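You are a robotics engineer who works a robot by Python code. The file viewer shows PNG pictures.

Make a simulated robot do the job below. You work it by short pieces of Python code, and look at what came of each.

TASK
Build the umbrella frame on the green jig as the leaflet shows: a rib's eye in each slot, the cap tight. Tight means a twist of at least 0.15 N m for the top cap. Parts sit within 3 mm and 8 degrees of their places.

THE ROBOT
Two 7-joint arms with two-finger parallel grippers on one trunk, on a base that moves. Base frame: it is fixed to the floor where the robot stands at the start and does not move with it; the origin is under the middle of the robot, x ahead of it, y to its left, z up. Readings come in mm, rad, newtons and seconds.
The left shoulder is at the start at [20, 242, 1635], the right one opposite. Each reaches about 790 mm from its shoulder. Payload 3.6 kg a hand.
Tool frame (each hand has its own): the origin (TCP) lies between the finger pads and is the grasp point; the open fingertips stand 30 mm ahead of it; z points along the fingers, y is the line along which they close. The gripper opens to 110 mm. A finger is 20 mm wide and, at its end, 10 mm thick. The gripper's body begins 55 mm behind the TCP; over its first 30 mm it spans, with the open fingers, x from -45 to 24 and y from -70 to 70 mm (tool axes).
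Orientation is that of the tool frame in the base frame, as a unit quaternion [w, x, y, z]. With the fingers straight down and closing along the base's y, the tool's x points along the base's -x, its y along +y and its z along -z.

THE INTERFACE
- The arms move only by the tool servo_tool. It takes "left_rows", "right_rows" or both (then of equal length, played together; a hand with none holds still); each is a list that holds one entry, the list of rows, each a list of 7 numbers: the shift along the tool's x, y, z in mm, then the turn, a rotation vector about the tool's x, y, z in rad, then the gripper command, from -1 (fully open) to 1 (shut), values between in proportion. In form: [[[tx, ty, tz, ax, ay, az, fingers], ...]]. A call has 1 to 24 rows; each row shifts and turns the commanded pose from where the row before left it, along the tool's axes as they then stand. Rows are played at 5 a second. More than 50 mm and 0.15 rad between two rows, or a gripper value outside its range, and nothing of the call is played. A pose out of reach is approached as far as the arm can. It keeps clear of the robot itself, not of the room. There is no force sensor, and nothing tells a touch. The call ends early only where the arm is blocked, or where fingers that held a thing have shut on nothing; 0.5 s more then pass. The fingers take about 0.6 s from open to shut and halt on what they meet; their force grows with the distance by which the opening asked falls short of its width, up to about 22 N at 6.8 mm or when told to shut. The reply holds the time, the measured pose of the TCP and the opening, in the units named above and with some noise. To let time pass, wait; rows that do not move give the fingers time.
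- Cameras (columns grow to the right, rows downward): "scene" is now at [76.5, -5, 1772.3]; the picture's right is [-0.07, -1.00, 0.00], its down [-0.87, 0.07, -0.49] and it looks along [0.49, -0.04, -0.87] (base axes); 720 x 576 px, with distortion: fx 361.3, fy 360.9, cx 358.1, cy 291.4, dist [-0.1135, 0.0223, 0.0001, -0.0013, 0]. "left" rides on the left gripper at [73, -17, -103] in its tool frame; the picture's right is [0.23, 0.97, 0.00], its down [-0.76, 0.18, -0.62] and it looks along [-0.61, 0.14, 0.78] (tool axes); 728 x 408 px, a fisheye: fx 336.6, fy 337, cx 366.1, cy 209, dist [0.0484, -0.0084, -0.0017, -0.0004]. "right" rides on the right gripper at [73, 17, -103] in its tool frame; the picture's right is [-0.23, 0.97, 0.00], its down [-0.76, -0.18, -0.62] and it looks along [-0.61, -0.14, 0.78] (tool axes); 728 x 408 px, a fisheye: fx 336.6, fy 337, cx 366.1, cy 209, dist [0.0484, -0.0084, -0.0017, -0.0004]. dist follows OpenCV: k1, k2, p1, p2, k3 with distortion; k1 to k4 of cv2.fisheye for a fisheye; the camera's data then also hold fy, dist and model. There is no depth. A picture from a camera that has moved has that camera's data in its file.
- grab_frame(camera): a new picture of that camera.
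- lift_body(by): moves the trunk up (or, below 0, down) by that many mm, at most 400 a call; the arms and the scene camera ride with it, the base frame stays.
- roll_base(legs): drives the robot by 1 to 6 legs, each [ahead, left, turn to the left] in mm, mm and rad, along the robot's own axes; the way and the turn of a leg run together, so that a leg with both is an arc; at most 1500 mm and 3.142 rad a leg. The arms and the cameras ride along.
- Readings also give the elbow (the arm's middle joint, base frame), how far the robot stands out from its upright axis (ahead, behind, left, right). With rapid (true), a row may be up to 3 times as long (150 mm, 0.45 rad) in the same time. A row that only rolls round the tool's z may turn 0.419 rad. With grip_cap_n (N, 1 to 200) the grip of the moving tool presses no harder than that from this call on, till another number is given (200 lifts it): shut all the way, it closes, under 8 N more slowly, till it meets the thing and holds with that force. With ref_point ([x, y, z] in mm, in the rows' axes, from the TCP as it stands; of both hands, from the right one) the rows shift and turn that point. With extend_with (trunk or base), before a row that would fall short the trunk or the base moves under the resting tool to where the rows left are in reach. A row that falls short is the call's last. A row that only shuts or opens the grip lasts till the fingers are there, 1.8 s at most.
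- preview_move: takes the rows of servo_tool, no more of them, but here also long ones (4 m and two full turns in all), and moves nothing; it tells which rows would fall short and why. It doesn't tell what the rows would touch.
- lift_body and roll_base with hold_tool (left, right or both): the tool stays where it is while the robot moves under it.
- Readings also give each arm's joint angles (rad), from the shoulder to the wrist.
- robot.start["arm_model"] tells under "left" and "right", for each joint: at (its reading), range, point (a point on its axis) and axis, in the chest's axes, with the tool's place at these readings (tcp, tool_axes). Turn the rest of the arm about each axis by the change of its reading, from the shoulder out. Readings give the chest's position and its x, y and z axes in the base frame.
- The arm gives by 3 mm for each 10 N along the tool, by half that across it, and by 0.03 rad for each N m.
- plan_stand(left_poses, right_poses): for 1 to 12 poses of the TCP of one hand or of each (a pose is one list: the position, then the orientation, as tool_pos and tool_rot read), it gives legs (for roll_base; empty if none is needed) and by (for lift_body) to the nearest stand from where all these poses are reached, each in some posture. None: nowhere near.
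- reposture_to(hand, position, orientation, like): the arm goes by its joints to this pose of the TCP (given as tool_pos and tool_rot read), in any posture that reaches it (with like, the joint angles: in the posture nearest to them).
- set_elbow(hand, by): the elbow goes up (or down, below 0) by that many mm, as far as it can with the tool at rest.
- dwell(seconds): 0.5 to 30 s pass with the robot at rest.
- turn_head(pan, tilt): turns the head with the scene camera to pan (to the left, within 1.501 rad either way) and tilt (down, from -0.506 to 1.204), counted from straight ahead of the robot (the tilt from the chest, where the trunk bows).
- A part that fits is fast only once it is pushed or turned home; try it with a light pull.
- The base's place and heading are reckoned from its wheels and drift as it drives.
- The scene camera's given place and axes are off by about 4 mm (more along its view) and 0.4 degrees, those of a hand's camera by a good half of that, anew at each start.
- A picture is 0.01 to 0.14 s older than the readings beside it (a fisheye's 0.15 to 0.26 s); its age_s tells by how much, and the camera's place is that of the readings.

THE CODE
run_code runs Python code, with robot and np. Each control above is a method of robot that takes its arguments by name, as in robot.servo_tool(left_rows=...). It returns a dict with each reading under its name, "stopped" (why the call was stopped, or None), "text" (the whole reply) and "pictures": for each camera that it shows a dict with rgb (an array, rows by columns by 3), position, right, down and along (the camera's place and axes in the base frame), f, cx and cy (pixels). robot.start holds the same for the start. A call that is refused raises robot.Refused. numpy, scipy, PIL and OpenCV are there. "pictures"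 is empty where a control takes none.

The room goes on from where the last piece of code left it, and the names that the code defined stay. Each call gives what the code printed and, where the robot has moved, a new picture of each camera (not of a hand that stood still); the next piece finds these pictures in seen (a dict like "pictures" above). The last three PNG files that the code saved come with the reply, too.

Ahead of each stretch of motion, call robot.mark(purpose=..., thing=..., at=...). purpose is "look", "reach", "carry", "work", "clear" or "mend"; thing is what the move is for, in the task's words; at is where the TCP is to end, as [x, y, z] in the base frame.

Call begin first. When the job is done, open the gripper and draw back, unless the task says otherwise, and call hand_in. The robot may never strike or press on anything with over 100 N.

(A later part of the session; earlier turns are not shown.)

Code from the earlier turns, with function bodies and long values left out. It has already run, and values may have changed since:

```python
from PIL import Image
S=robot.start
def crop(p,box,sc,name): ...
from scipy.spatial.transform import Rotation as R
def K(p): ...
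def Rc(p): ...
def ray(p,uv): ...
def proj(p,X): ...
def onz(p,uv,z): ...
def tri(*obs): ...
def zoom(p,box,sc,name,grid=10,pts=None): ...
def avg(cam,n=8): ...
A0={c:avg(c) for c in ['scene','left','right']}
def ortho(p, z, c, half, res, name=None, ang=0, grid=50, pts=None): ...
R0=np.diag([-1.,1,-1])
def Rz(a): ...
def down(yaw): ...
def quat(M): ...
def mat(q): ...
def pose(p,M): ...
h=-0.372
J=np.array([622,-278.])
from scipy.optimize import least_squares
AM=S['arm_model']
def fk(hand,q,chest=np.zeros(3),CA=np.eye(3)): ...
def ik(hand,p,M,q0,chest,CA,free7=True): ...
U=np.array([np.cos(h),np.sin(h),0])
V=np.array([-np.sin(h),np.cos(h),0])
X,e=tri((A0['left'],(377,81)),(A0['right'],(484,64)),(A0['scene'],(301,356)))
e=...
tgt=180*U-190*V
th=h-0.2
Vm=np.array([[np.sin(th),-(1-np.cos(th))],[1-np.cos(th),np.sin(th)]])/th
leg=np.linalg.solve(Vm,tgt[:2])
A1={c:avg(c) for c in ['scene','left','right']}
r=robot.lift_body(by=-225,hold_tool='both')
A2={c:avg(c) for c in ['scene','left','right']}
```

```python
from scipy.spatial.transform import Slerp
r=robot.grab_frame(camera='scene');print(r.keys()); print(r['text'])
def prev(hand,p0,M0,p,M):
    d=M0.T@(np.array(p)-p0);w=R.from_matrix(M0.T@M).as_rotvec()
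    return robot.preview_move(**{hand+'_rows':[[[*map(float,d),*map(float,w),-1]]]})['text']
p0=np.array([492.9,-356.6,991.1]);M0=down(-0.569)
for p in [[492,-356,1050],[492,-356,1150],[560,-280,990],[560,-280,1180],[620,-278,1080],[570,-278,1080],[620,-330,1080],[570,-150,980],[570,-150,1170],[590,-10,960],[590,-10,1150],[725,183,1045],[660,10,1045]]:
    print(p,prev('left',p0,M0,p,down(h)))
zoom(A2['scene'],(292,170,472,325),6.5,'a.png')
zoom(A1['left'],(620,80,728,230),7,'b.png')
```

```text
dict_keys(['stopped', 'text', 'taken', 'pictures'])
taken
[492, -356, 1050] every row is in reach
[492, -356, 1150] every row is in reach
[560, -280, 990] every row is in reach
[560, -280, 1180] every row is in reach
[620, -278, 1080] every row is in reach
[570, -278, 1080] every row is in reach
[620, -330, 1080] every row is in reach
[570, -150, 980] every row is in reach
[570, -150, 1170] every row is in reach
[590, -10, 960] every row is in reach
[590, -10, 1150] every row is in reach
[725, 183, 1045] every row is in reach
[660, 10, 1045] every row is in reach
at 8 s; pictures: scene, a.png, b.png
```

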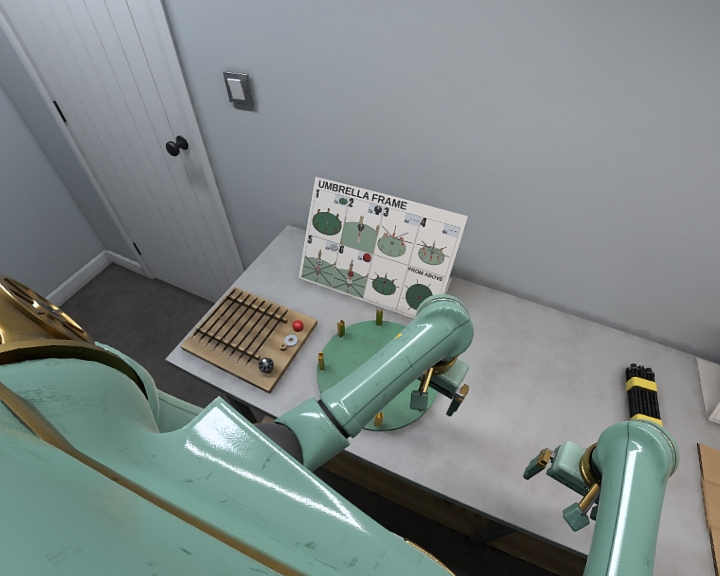

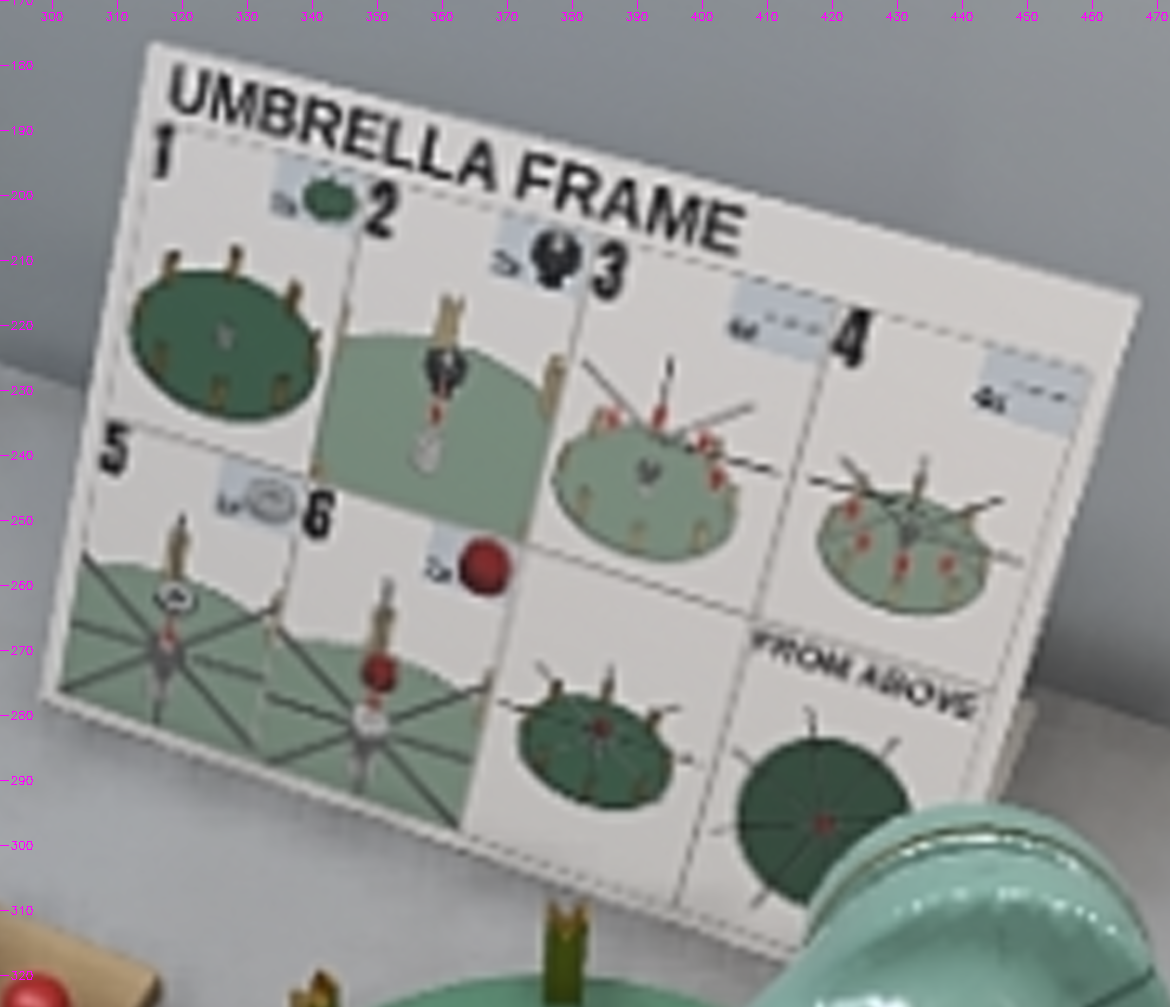

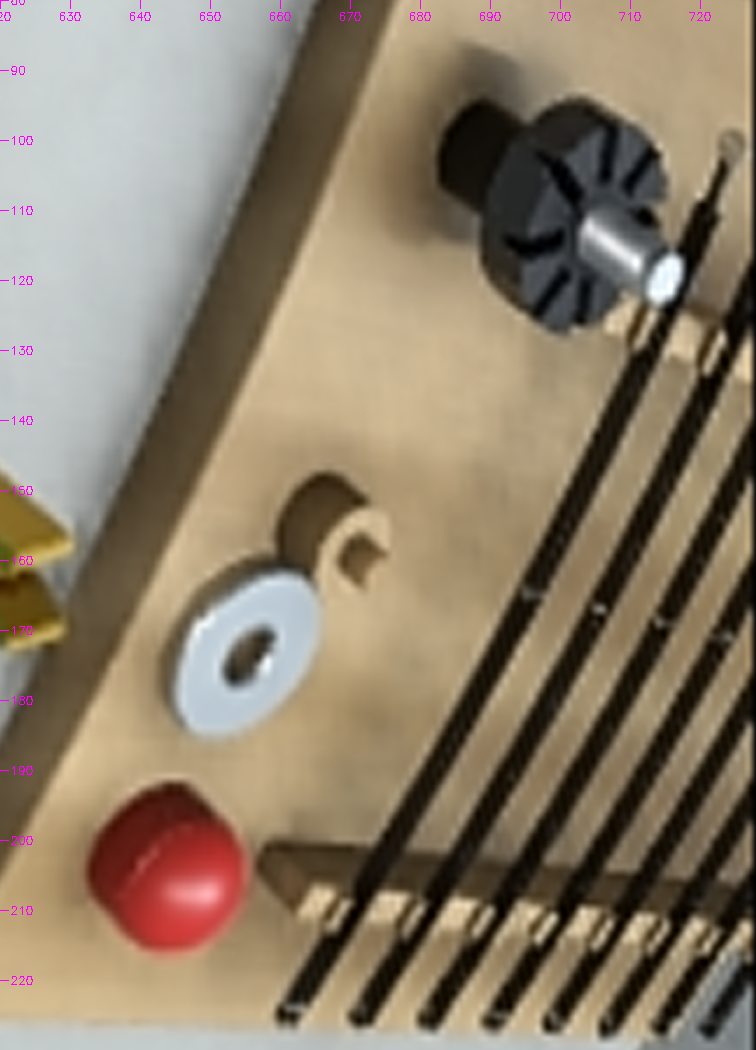

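```python
for i in range(4):
    p=robot.grab_frame(camera='left')['pictures']['left'];print(p['position'],p['along']*100,p['right']*100)
zoom(A2['scene'],(170,280,450,440),4.2,'a.png')
zoom(A1['right'],(630,0,728,240),4,'c.png')
print('stud top',tri((A1['left'],(715,119.3)),(A0['left'],(244,174))))
print('washer',tri((A1['left'],(655.3,173.5)),(A0['left'],(227,199.3))))
print('cap',tri((A1['left'],(644,205)),(A0['left'],(221,218.5))))
print('post180',tri((A1['left'],(465,51)),(A0['right'],(298,151))))
```

```text
[ 423.1 -332.8 1093.2] [ 58.67 -20.92 -78.24] [33.26 94.3  -0.26]
[ 423.1 -332.8 1093.2] [ 58.67 -20.92 -78.24] [33.26 94.3  -0.26]
[ 423.1 -332.8 1093.2] [ 58.67 -20.92 -78.24] [33.26 94.3  -0.26]
[ 423.1 -332.8 1093.2] [ 58.67 -20.92 -78.24] [33.26 94.3  -0.26]
stud top (array([604.01, -13.09, 860.42]), [array([-0.1, -0.2]), array([-0. ,  0.2])])
washer (array([691.36, -54.92, 819.32]), [array([-0. , -0.1]), array([-0. ,  0.1])])
cap (array([735.13, -66.75, 822.86]), [array([-0.1, -0.3]), array([-0.1,  0.2])])
post180 (array([ 488.76, -280.64,  848.87]), [array([-1.5, -2.2]), array([0.8, 1.2])])
at 8 s; pictures: a.png, c.png
```

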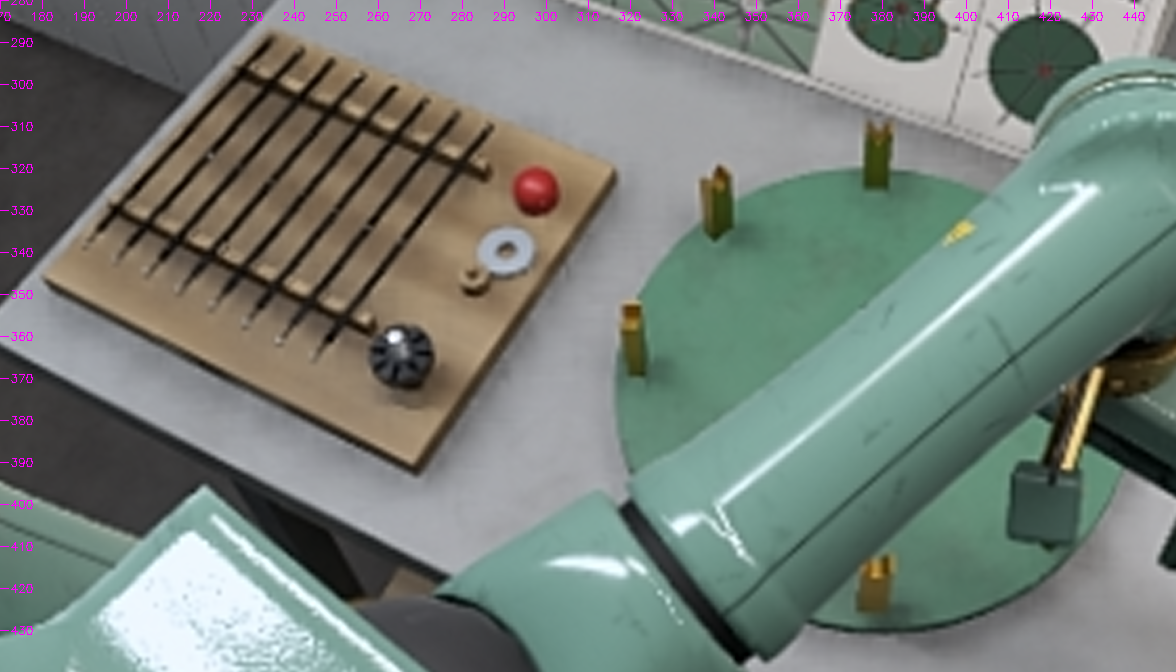

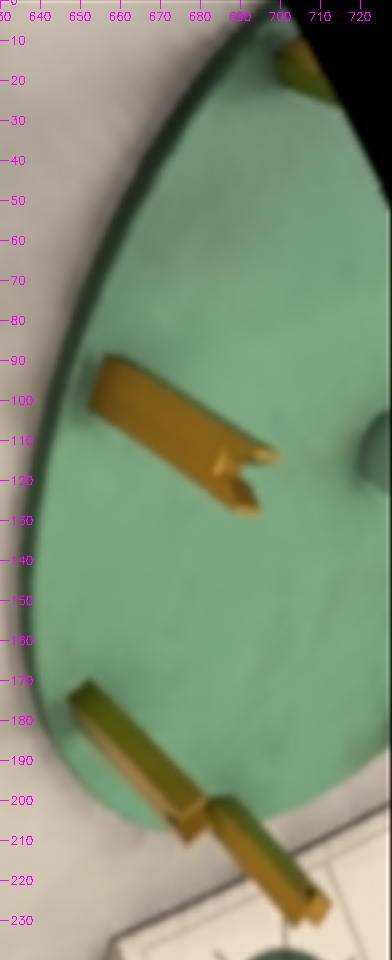

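```python
CMD={'left':[np.array([492.9,-356.6,991.1]),down(-0.5695),-1.0],'right':[np.array([327.0,-587.0,969.8]),down(-0.5695),-1.0]}
LAST={}
def g_of(gap): return float(np.clip(1-2*gap/110.,-1,1))
def yaw_of(M): return float(np.arctan2(-M[1,0],-M[0,0]))
def plan(hand,wps,step=35,astep=0.14):
    # wps: list of (pos, M or ('dyaw',a) or None, grip or None[, step])
    p,M,g=CMD[hand];rows=[];states=[]
    for w in wps:
        p1=p if w[0] is None else np.array(w[0],float)
        if w[1] is None: rv=np.zeros(3)
        elif isinstance(w[1],tuple): rv=np.array([0,0,w[1][1]])
        else: rv=R.from_matrix(w[1]@M.T).as_rotvec()
        g1=g if w[2] is None else w[2]
        st=w[3] if len(w)>3 else step
        n=int(max(1,np.ceil(np.linalg.norm(p1-p)/st),np.ceil(np.linalg.norm(rv)/astep)))
        pa,Ma=p,M
        for i in range(1,n+1):
            pb=p+(p1-p)*i/n;Mb=R.from_rotvec(rv*i/n).as_matrix()@M;gb=g+(g1-g)*i/n
            rows.append([*map(float,Ma.T@(pb-pa)),*map(float,R.from_matrix(Ma.T@Mb).as_rotvec()),float(g1)])
            states.append([pb,Mb,g1]);pa,Ma=pb,Mb
        p,M,g=pa,Ma,g1
    return rows,states
def report(r,hand):
    LAST.update(r)
    p=np.array(r[hand+'_tool_pos']);M=mat(r[hand+'_tool_rot'])
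    print('t',r['time_s'],hand,'pos',p,'err',p-CMD[hand][0],'rot err(mrad)',R.from_matrix(M@CMD[hand][1].T).as_rotvec()*1000,'gap',r[hand+'_finger_gap'],'q',r[hand+'_joint angles'],'elbow',r[hand+'_elbow'],'chest',r['chest position'],'stopped',r['stopped'])
    ex=[l for l in r['text'].split('\n') if l.split(':')[0] not in S]
    if ex: print('NOTE',ex)
    return bool(ex) or bool(r['stopped'])
def go(hand,wps,step=35,astep=0.14,check=True,**kw):
    rows,states=plan(hand,wps,step,astep)
    for i in range(0,len(rows),24):
        if check:
            t=robot.preview_move(**{hand+'_rows':[rows[i:i+24]]})['text']
            if 'every row is in reach' not in t: raise RuntimeError(t)
        r=robot.servo_tool(**{hand+'_rows':[rows[i:i+24]]},**kw)
        CMD[hand]=list(states[min(i+24,len(rows))-1])
        if report(r,hand): raise RuntimeError('stopped')
    return r
PIC={}
def snap(name,cam='left',n=6):
    p=avg(cam,n);PIC[name]=p
    if cam!='scene':
        p['tp']=np.array(LAST[cam+'_tool_pos']);p['tM']=mat(LAST[cam+'_tool_rot']);p['cmd']=[np.copy(x) for x in CMD[cam]]
        print(name,'cam in tool',p['tM'].T@(p['position']-p['tp']),'in cmd',CMD[cam][1].T@(p['position']-CMD[cam][0]))
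    return p
robot.mark(purpose='reach',thing='hub of the umbrella frame',at=[610,-268,925])
r=go('left',[([610,-268,925],down(h),g_of(75))])
p=snap('j1')
zoom(p,(260,40,460,200),5,'a.png')
```

```text
t 9.9 left pos [ 610.1 -266.5  925.4] err [0.1 1.5 0.4] rot err(mrad) [ 1.59 -2.33 -2.01] gap 75.3 q [0.37, 0.147, -0.176, 1.176, 0.771, -1.826, 0.873] elbow [383.6, -93.0, 1160.4] chest [101.3, -247.8, 1440.9] stopped None
NOTE ["left joints allow a turn about the tool's z of: [4.189, -2.269]"]
Traceback (most recent call last):
  File "code10", line 49, in <module>
    r=go('left',[([610,-268,925],down(h),g_of(75))])
  File "code10", line 39, in go
    if report(r,hand): raise RuntimeError('stopped')
                       ^^^^^^^^^^^^^^^^^^^^^^^^^^^^^
RuntimeError: stopped
at 10 s; pictures: scene, left
```

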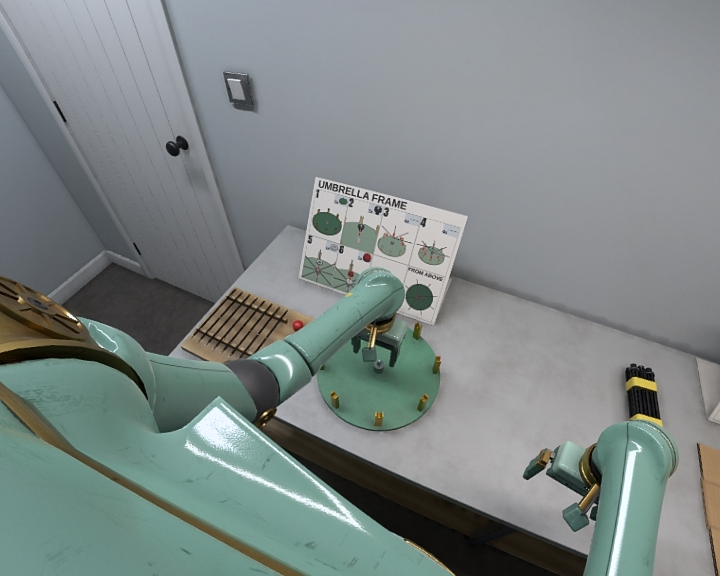

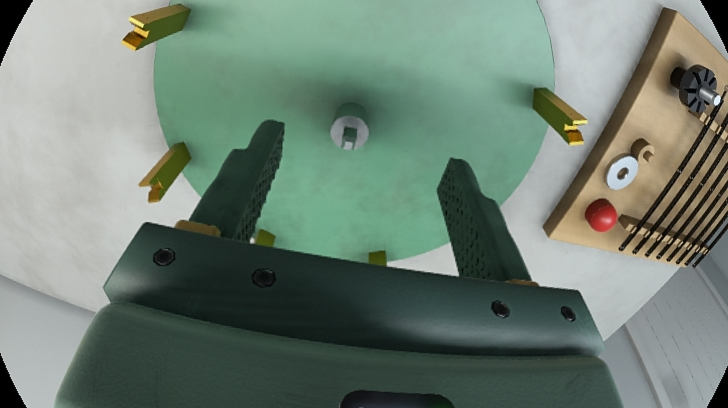

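```python
def report(r,hand):
    LAST.update(r)
    p=np.array(r[hand+'_tool_pos']);M=mat(r[hand+'_tool_rot'])
    print('t',r['time_s'],hand,'pos',p,'err',p-CMD[hand][0],'rot err(mrad)',R.from_matrix(M@CMD[hand][1].T).as_rotvec()*1000,'gap',r[hand+'_finger_gap'],'q',r[hand+'_joint angles'],'elbow',r[hand+'_elbow'],'chest',r['chest position'],'stopped',r['stopped'])
    ex=[l for l in r['text'].split('\n') if l.split(':')[0] not in S and 'joints allow a turn' not in l]
    if ex: print('NOTE',ex)
    return bool(r['stopped']) or any(('out of reach' in l or 'block' in l or 'short' in l) for l in ex)
p=snap('j1');s=snap('s1','scene')
zoom(p,(310,90,390,165),12,'a.png')
zoom(p,(570,40,728,270),4.5,'b.png')
zoom(s,(310,310,450,440),7,'c.png')
```

```text
j1 cam in tool [  71.64  -17.74 -101.56] in cmd [  72.28  -16.4  -101.8 ]
at 10 s; pictures: a.png, b.png, c.png
```

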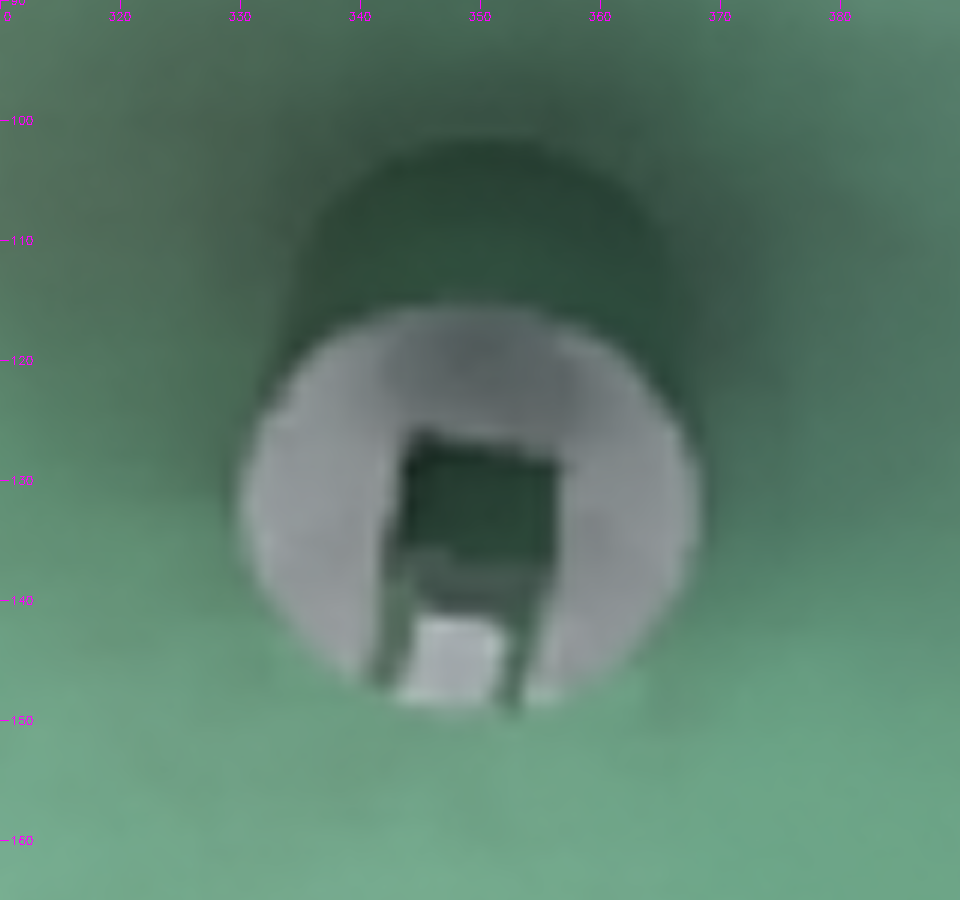

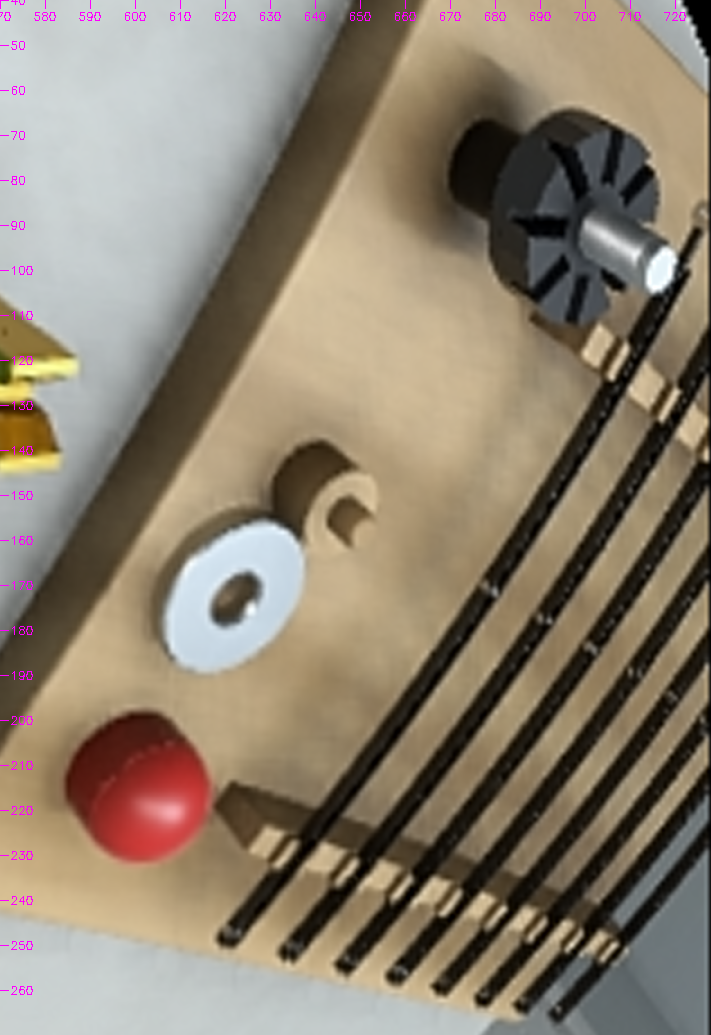

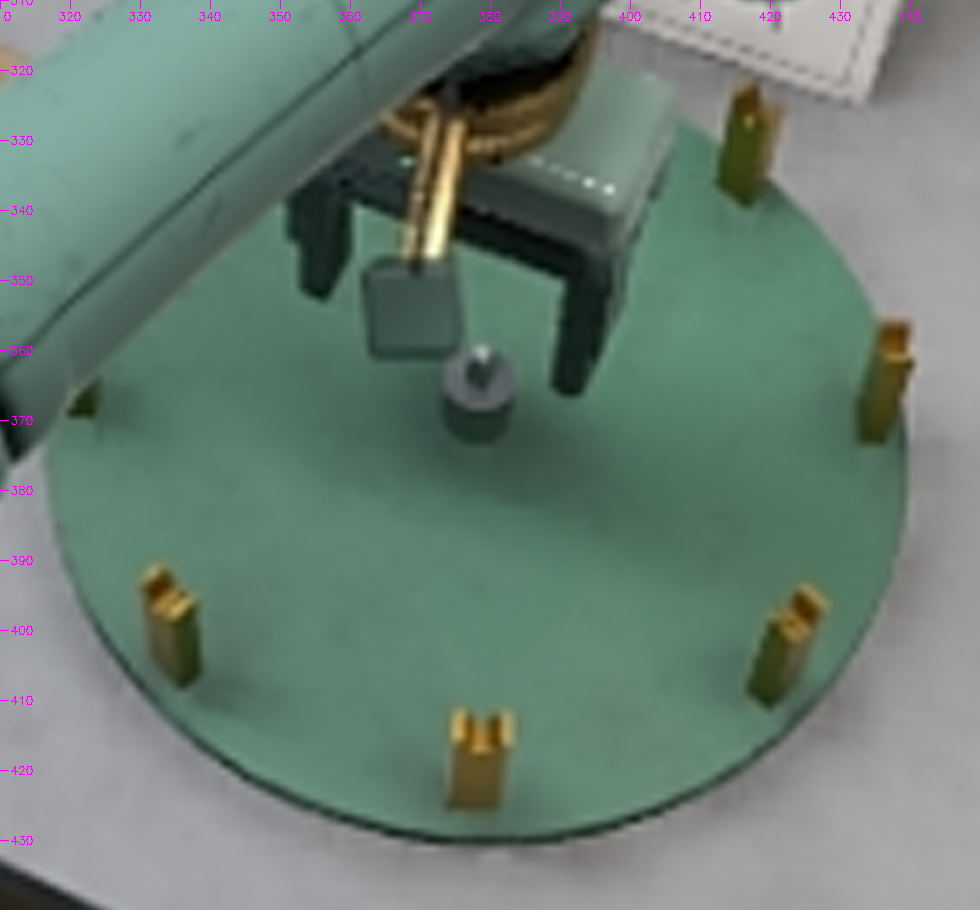

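```python
robot.mark(purpose='reach',thing='hub of the umbrella frame',at=[604,-13,910])
r=go('left',[([606,-100,925],None,g_of(62)),([604,-13,910],None,None)])
p=snap('h0')
r=robot.lift_body(by=-190,hold_tool='both');print(r['text']);LAST.update(r)
p=snap('h1')
zoom(p,(290,80,450,230),7,'a.png')
```

```text
t 12.1 left pos [603.9 -13.7 909.5] err [-0.1 -0.7 -0.5] rot err(mrad) [ 3.93 -0.74 -2.01] gap 62.1 q [-0.077, 0.52, 0.129, 1.415, 1.047, -1.693, 0.518] elbow [335.6, 73.2, 1170.2] chest [101.9, -248.1, 1441.2] stopped None
h0 cam in tool [  73.41  -16.66 -104.71] in cmd [  73.21  -17.61 -104.2 ]
time_s: 12.6
left_tool_pos: [603.9, -13.8, 909.5]
left_tool_rot: [0.001, 0.187, 0.982, 0.001]
left_finger_gap: 62.1
left_joint angles: [-0.077, 0.52, 0.129, 1.417, 1.045, -1.693, 0.518]
left_elbow: [335.6, 73.2, 1170.2]
right_tool_pos: [326.6, -587.5, 970.3]
right_tool_rot: [0.0, 0.281, 0.96, 0.001]
right_finger_gap: 109.8
right_joint angles: [0.138, -0.091, -0.15, 1.613, 0.693, -2.178, 0.911]
right_elbow: [62.6, -470.0, 1136.8]
right hand out of reach, approached as far as the arm can: row 1
trunk travel left (down, up): [-553.0, 210.0]
robot x, y, heading: [98.2, -238.8, -0.567]
stands out: [437.0, 321.0, 527.0, 300.0]
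chest position: [101.8, -247.7, 1441.2]
chest axes: [[0.8425, -0.5386, -0.0141], [0.5386, 0.8425, -0.0001], [0.012, -0.0075, 0.9999]]
head pan, tilt: [0.62, 0.85]
h1 cam in tool [  73.13  -17.   -104.76] in cmd [  73.17  -17.71 -104.1 ]
at 13 s; pictures: scene, left, a.png
```

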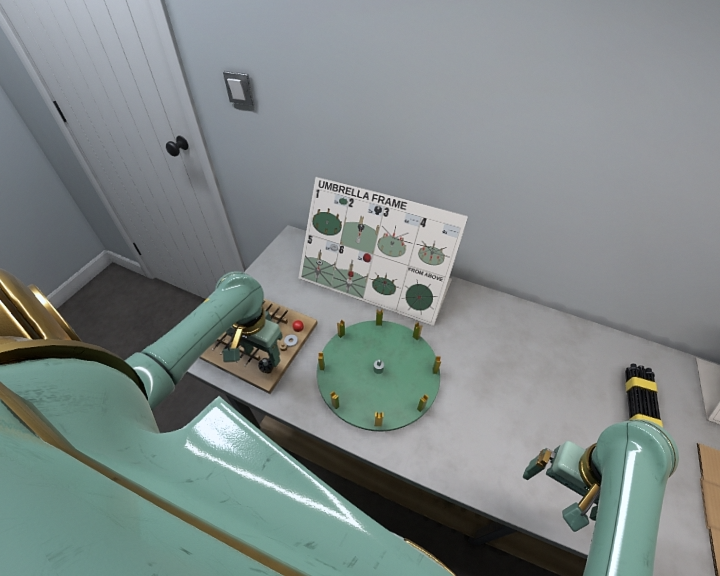

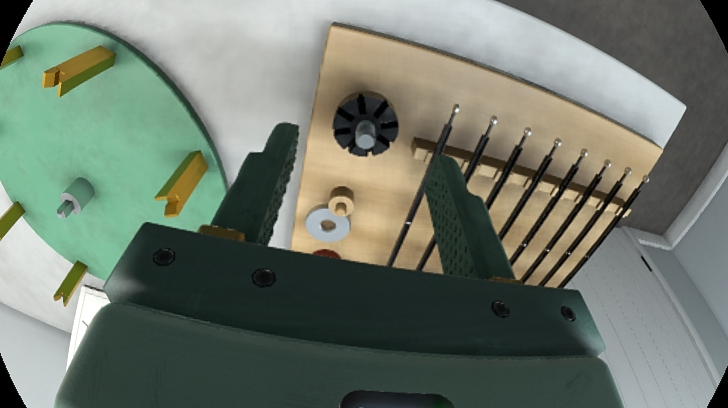

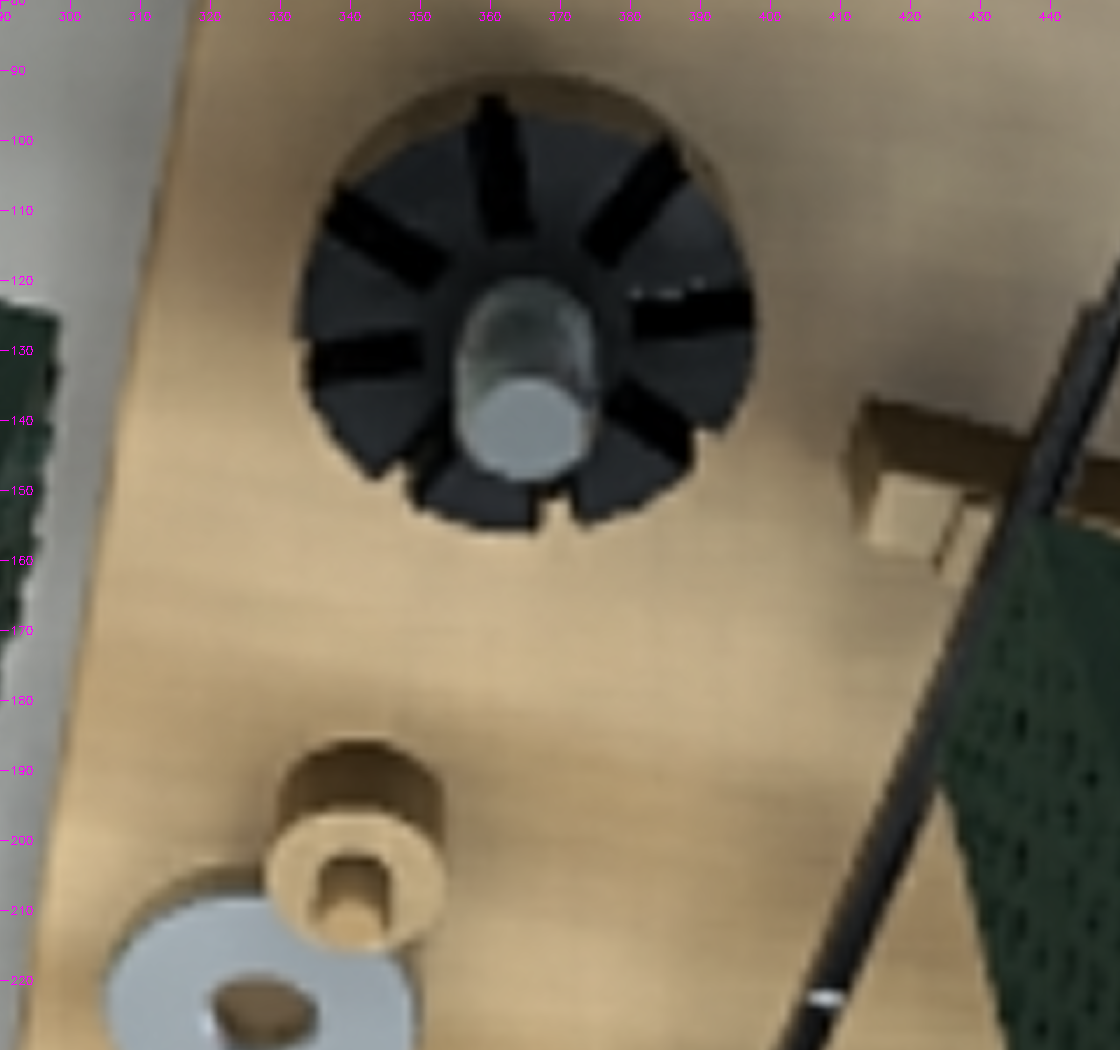

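```python
snap('s2','scene')
def tilted(yaw,t): return Rz(yaw)@R.from_rotvec([0,-t,0]).as_matrix()@R0
J=np.array([624,-281.])
aR=np.radians(-112.5)
pR=np.array([J[0]+260*np.cos(aR),J[1]+260*np.sin(aR),905+190]);MR=tilted(aR+np.pi,np.radians(35))
print(pR,MR[:,2])
ch=np.array(LAST['chest position']);CA=np.array(LAST['chest axes']).T
print(ik('right',pR,MR,np.array(LAST['right_joint angles']),ch,CA))
print(ik('right',np.array([J[0]+155*np.cos(aR),J[1]+155*np.sin(aR),835+190]),MR,np.array(LAST['right_joint angles']),ch,CA))
robot.mark(purpose='reach',thing='green jig (to steady it)',at=[float(x) for x in pR-[0,0,190]])
r=go('right',[(pR,MR,None)])
r=robot.lift_body(by=-190,hold_tool='left');print(r['text']);LAST.update(r)
```

```text
[ 524.5  -521.21 1095.  ] [ 0.22  0.53 -0.82]
(array([ 0.73, -0.31,  0.07,  1.01,  1.09, -2.15, -0.79]), np.float64(0.005176671165844964), array([ 220.44, -500.54, 1234.61]))
(array([ 0.86, -0.4 , -0.06,  0.44,  0.84, -1.5 , -1.09]), np.float64(0.03277530755784099), array([ 251.8 , -483.98, 1273.47]))
t 15.9 right pos [ 522.6 -521.1 1093.4] err [-1.9   0.11 -1.6 ] rot err(mrad) [3.99 5.04 0.44] gap 109.8 q [0.747, -0.103, -0.326, 1.014, 1.405, -1.986, -0.686] elbow [203.4, -548.8, 1229.4] chest [102.0, -247.6, 1441.2] stopped None
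time_s: 19.2
left_tool_pos: [603.9, -13.2, 910.2]
left_tool_rot: [0.001, 0.187, 0.982, 0.001]
left_finger_gap: 62.1
left_joint angles: [-0.223, 0.834, 0.36, 2.035, 1.749, -2.292, 1.154]
left_elbow: [370.3, 148.4, 1046.8]
right_tool_pos: [524.1, -521.6, 905.8]
right_tool_rot: [0.249, -0.529, 0.794, 0.168]
right_finger_gap: 109.8
right_joint angles: [0.81, 0.089, -0.627, 1.225, 1.614, -1.855, -0.546]
right_elbow: [192.6, -607.0, 1025.7]
trunk travel left (down, up): [-363.0, 400.0]
robot x, y, heading: [98.2, -238.8, -0.567]
stands out: [585.0, 321.0, 550.0, 325.0]
chest position: [126.8, -263.0, 1249.1]
chest axes: [[0.8385, -0.5361, -0.0973], [0.5387, 0.8425, -0.0001], [0.082, -0.0523, 0.9953]]
head pan, tilt: [0.62, 0.85]
at 19 s; pictures: scene, right
```

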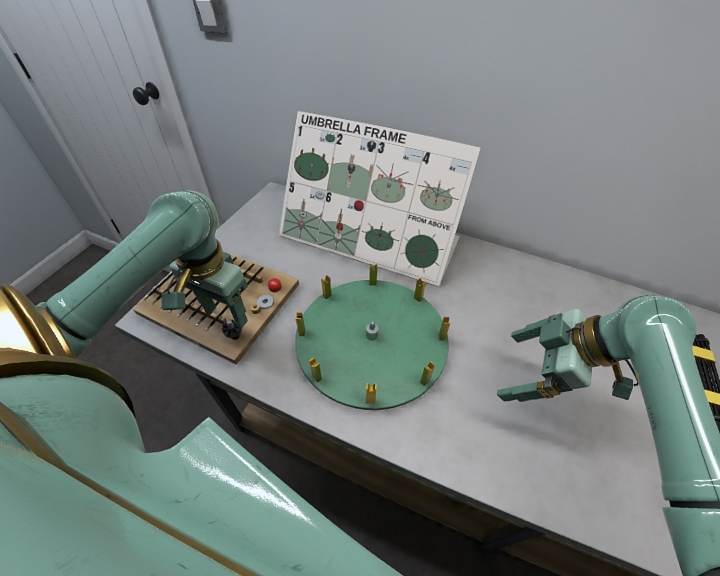

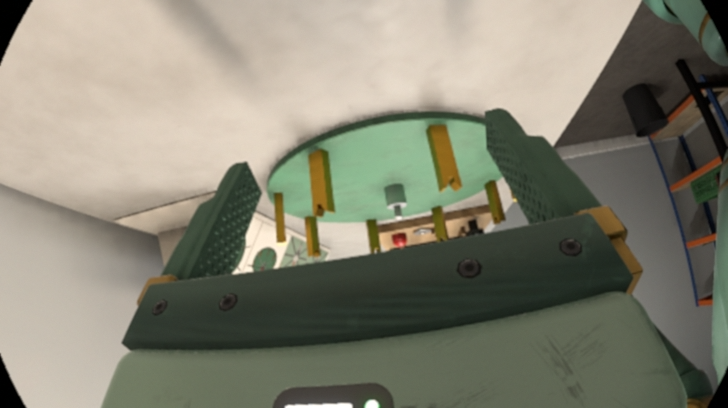

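```python
CMD['right'][0]=CMD['right'][0]-[0,0,190]
snap('h2');snap('s3','scene',10);snap('r3','right')
zoom(PIC['s3'],(272,102,486,292),5.5,'a.png')
zoom(PIC['s3'],(290,255,460,415),6.5,'b.png')
zoom(PIC['h2'],(0,30,230,310),4,'c.png')
```

```text
h2 cam in tool [  73.31  -17.61 -103.96] in cmd [  73.58  -17.76 -104.  ]
r3 cam in tool [  75.44   19.23 -100.48] in cmd [  75.26   19.51 -101.53]
at 19 s; pictures: a.png, b.png, c.png
```

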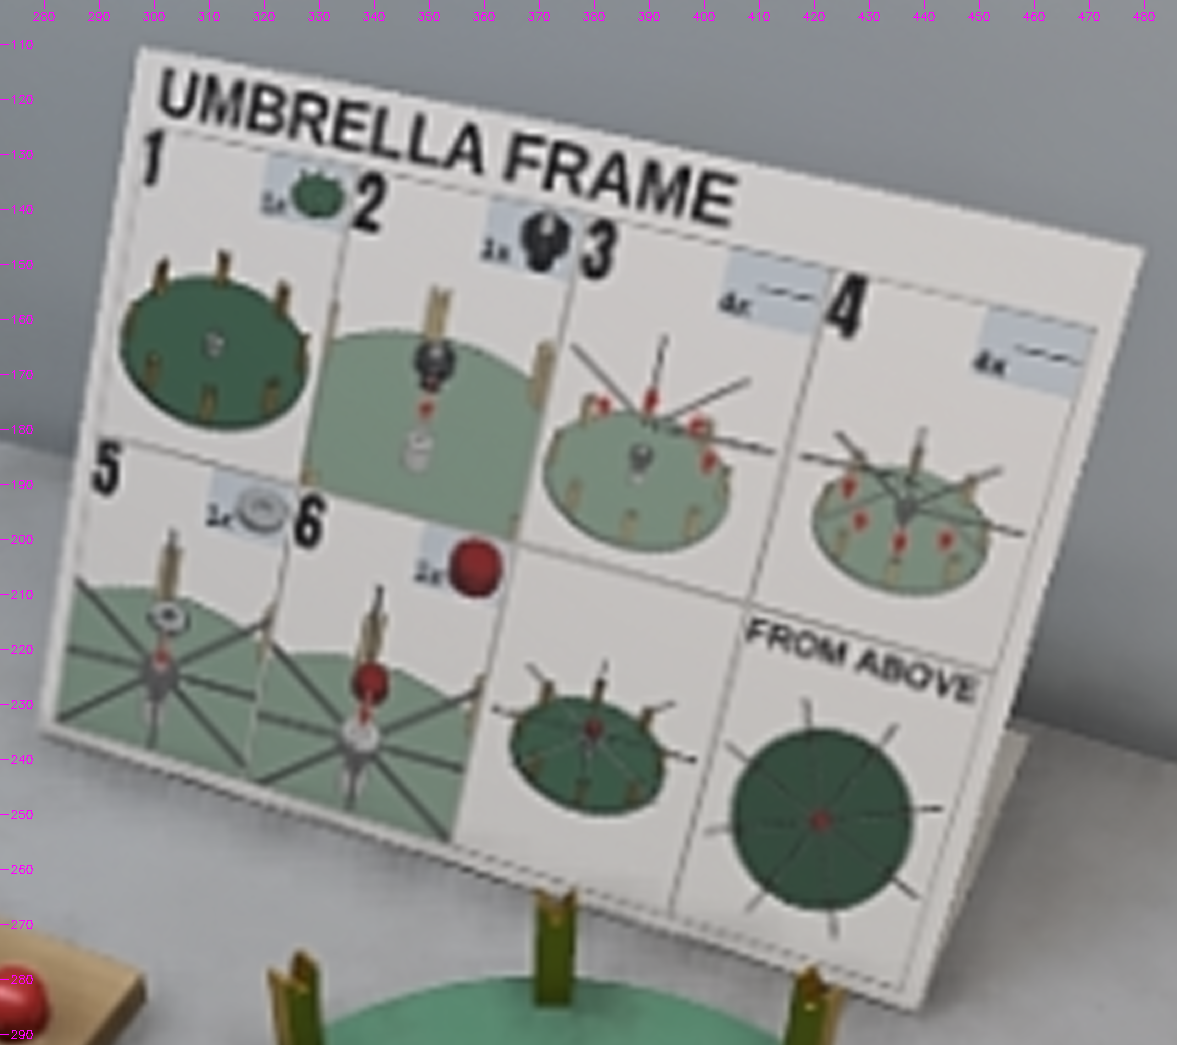

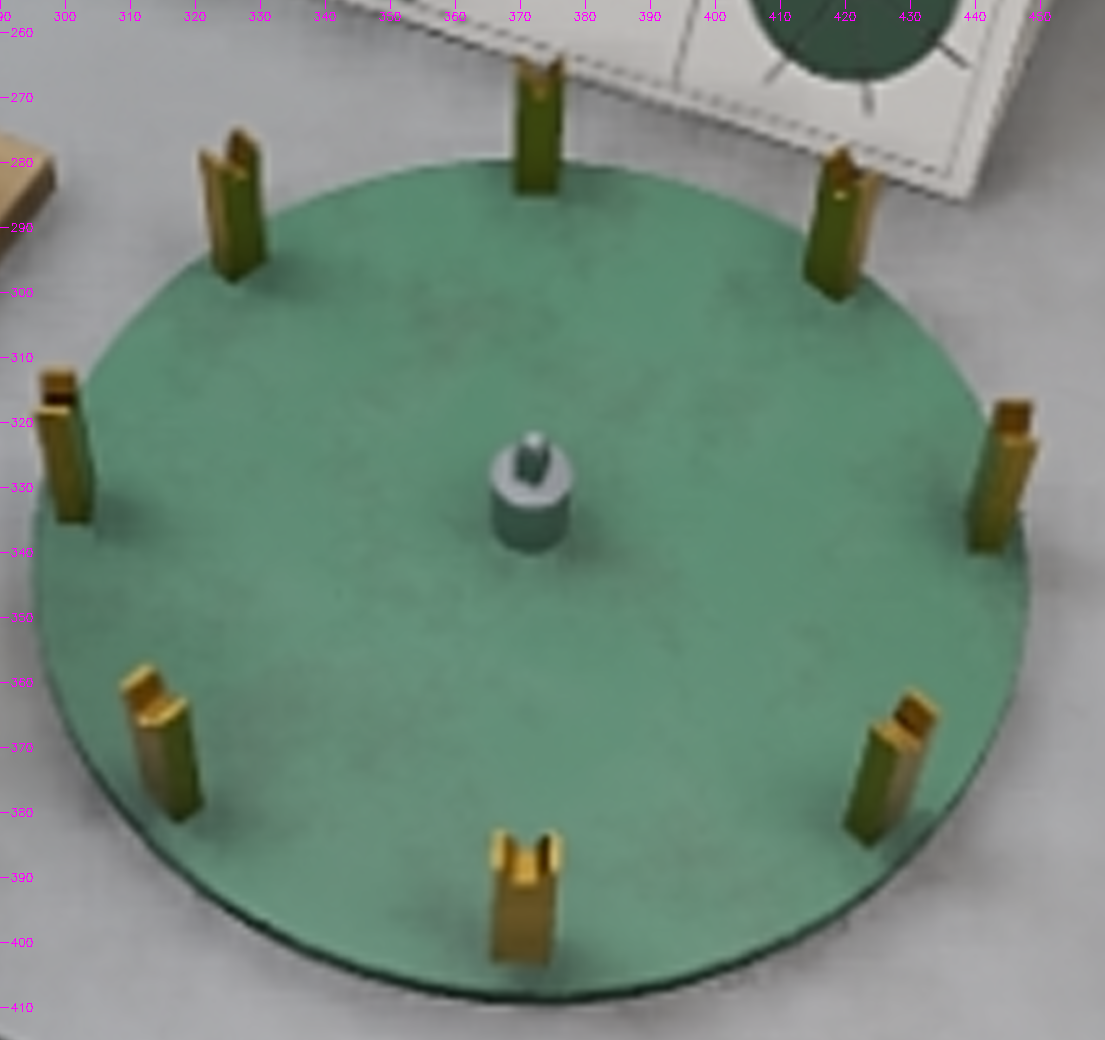

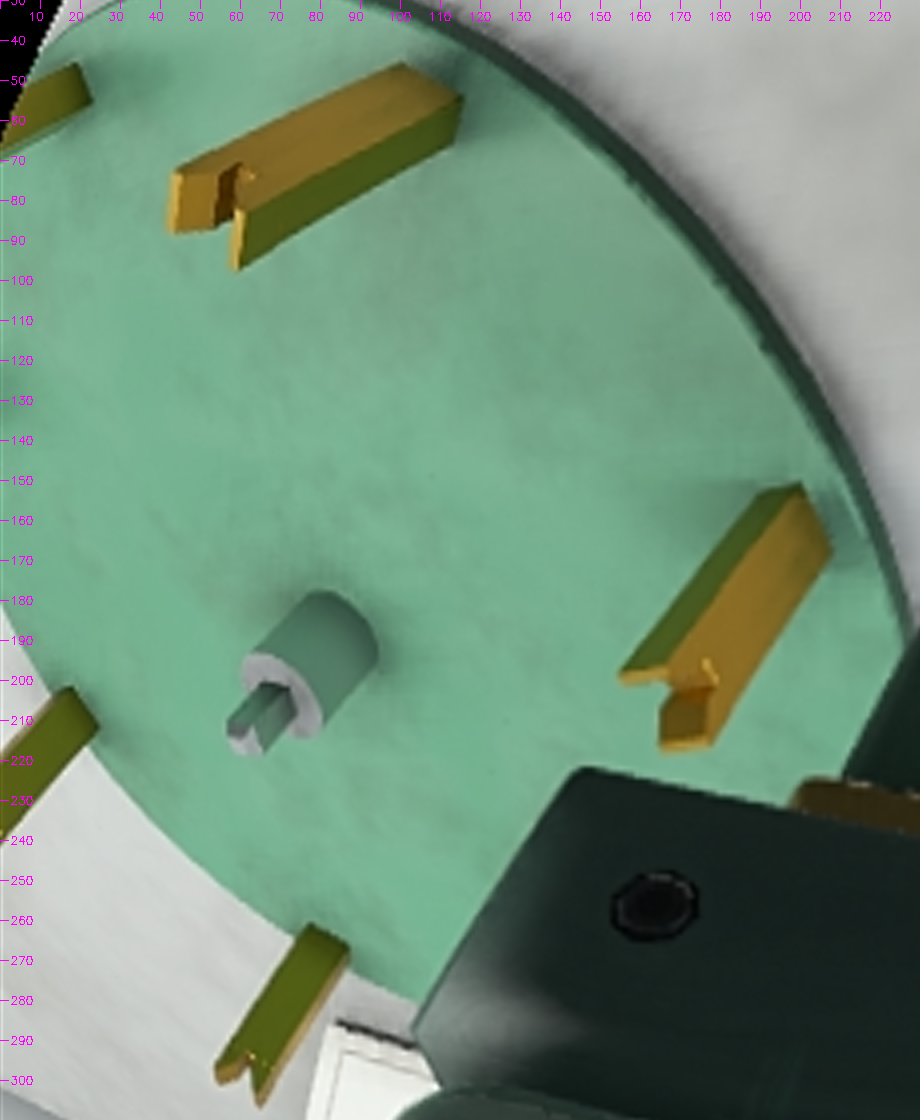

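```python
def tiles(items,name,sc=8,half=30,cols=3,gamma=1.0,grid=10):
    ims=[]
    for it in items:
        p,c=it[0],it[1];pts=it[2] if len(it)>2 else None
        x,y=int(round(c[0])),int(round(c[1]))
        rgb=255*(np.clip(p['rgb'],0,255)/255.)**gamma
        zoom(rgb.astype(np.float32),(x-half,y-half,x+half,y+half),sc,'/tmp/t.png',grid,pts);ims.append(np.array(Image.open('/tmp/t.png')))
    while len(ims)%cols: ims.append(ims[0]*0)
    Image.fromarray(np.vstack([np.hstack(ims[i:i+cols]) for i in range(0,len(ims),cols)])).save(name)
j1=PIC['j1']
tiles([(j1,(155,30)),(j1,(165,172)),(j1,(560,115))],'a.png',6,36)
zoom(PIC['r3'],(260,105,520,265),4.5,'b.png')
zoom(255*(PIC['h2']['rgb']/255)**0.6,(325,85,405,165),12,'c.png')
```

```text
at 19 s; pictures: a.png, b.png, c.png
```

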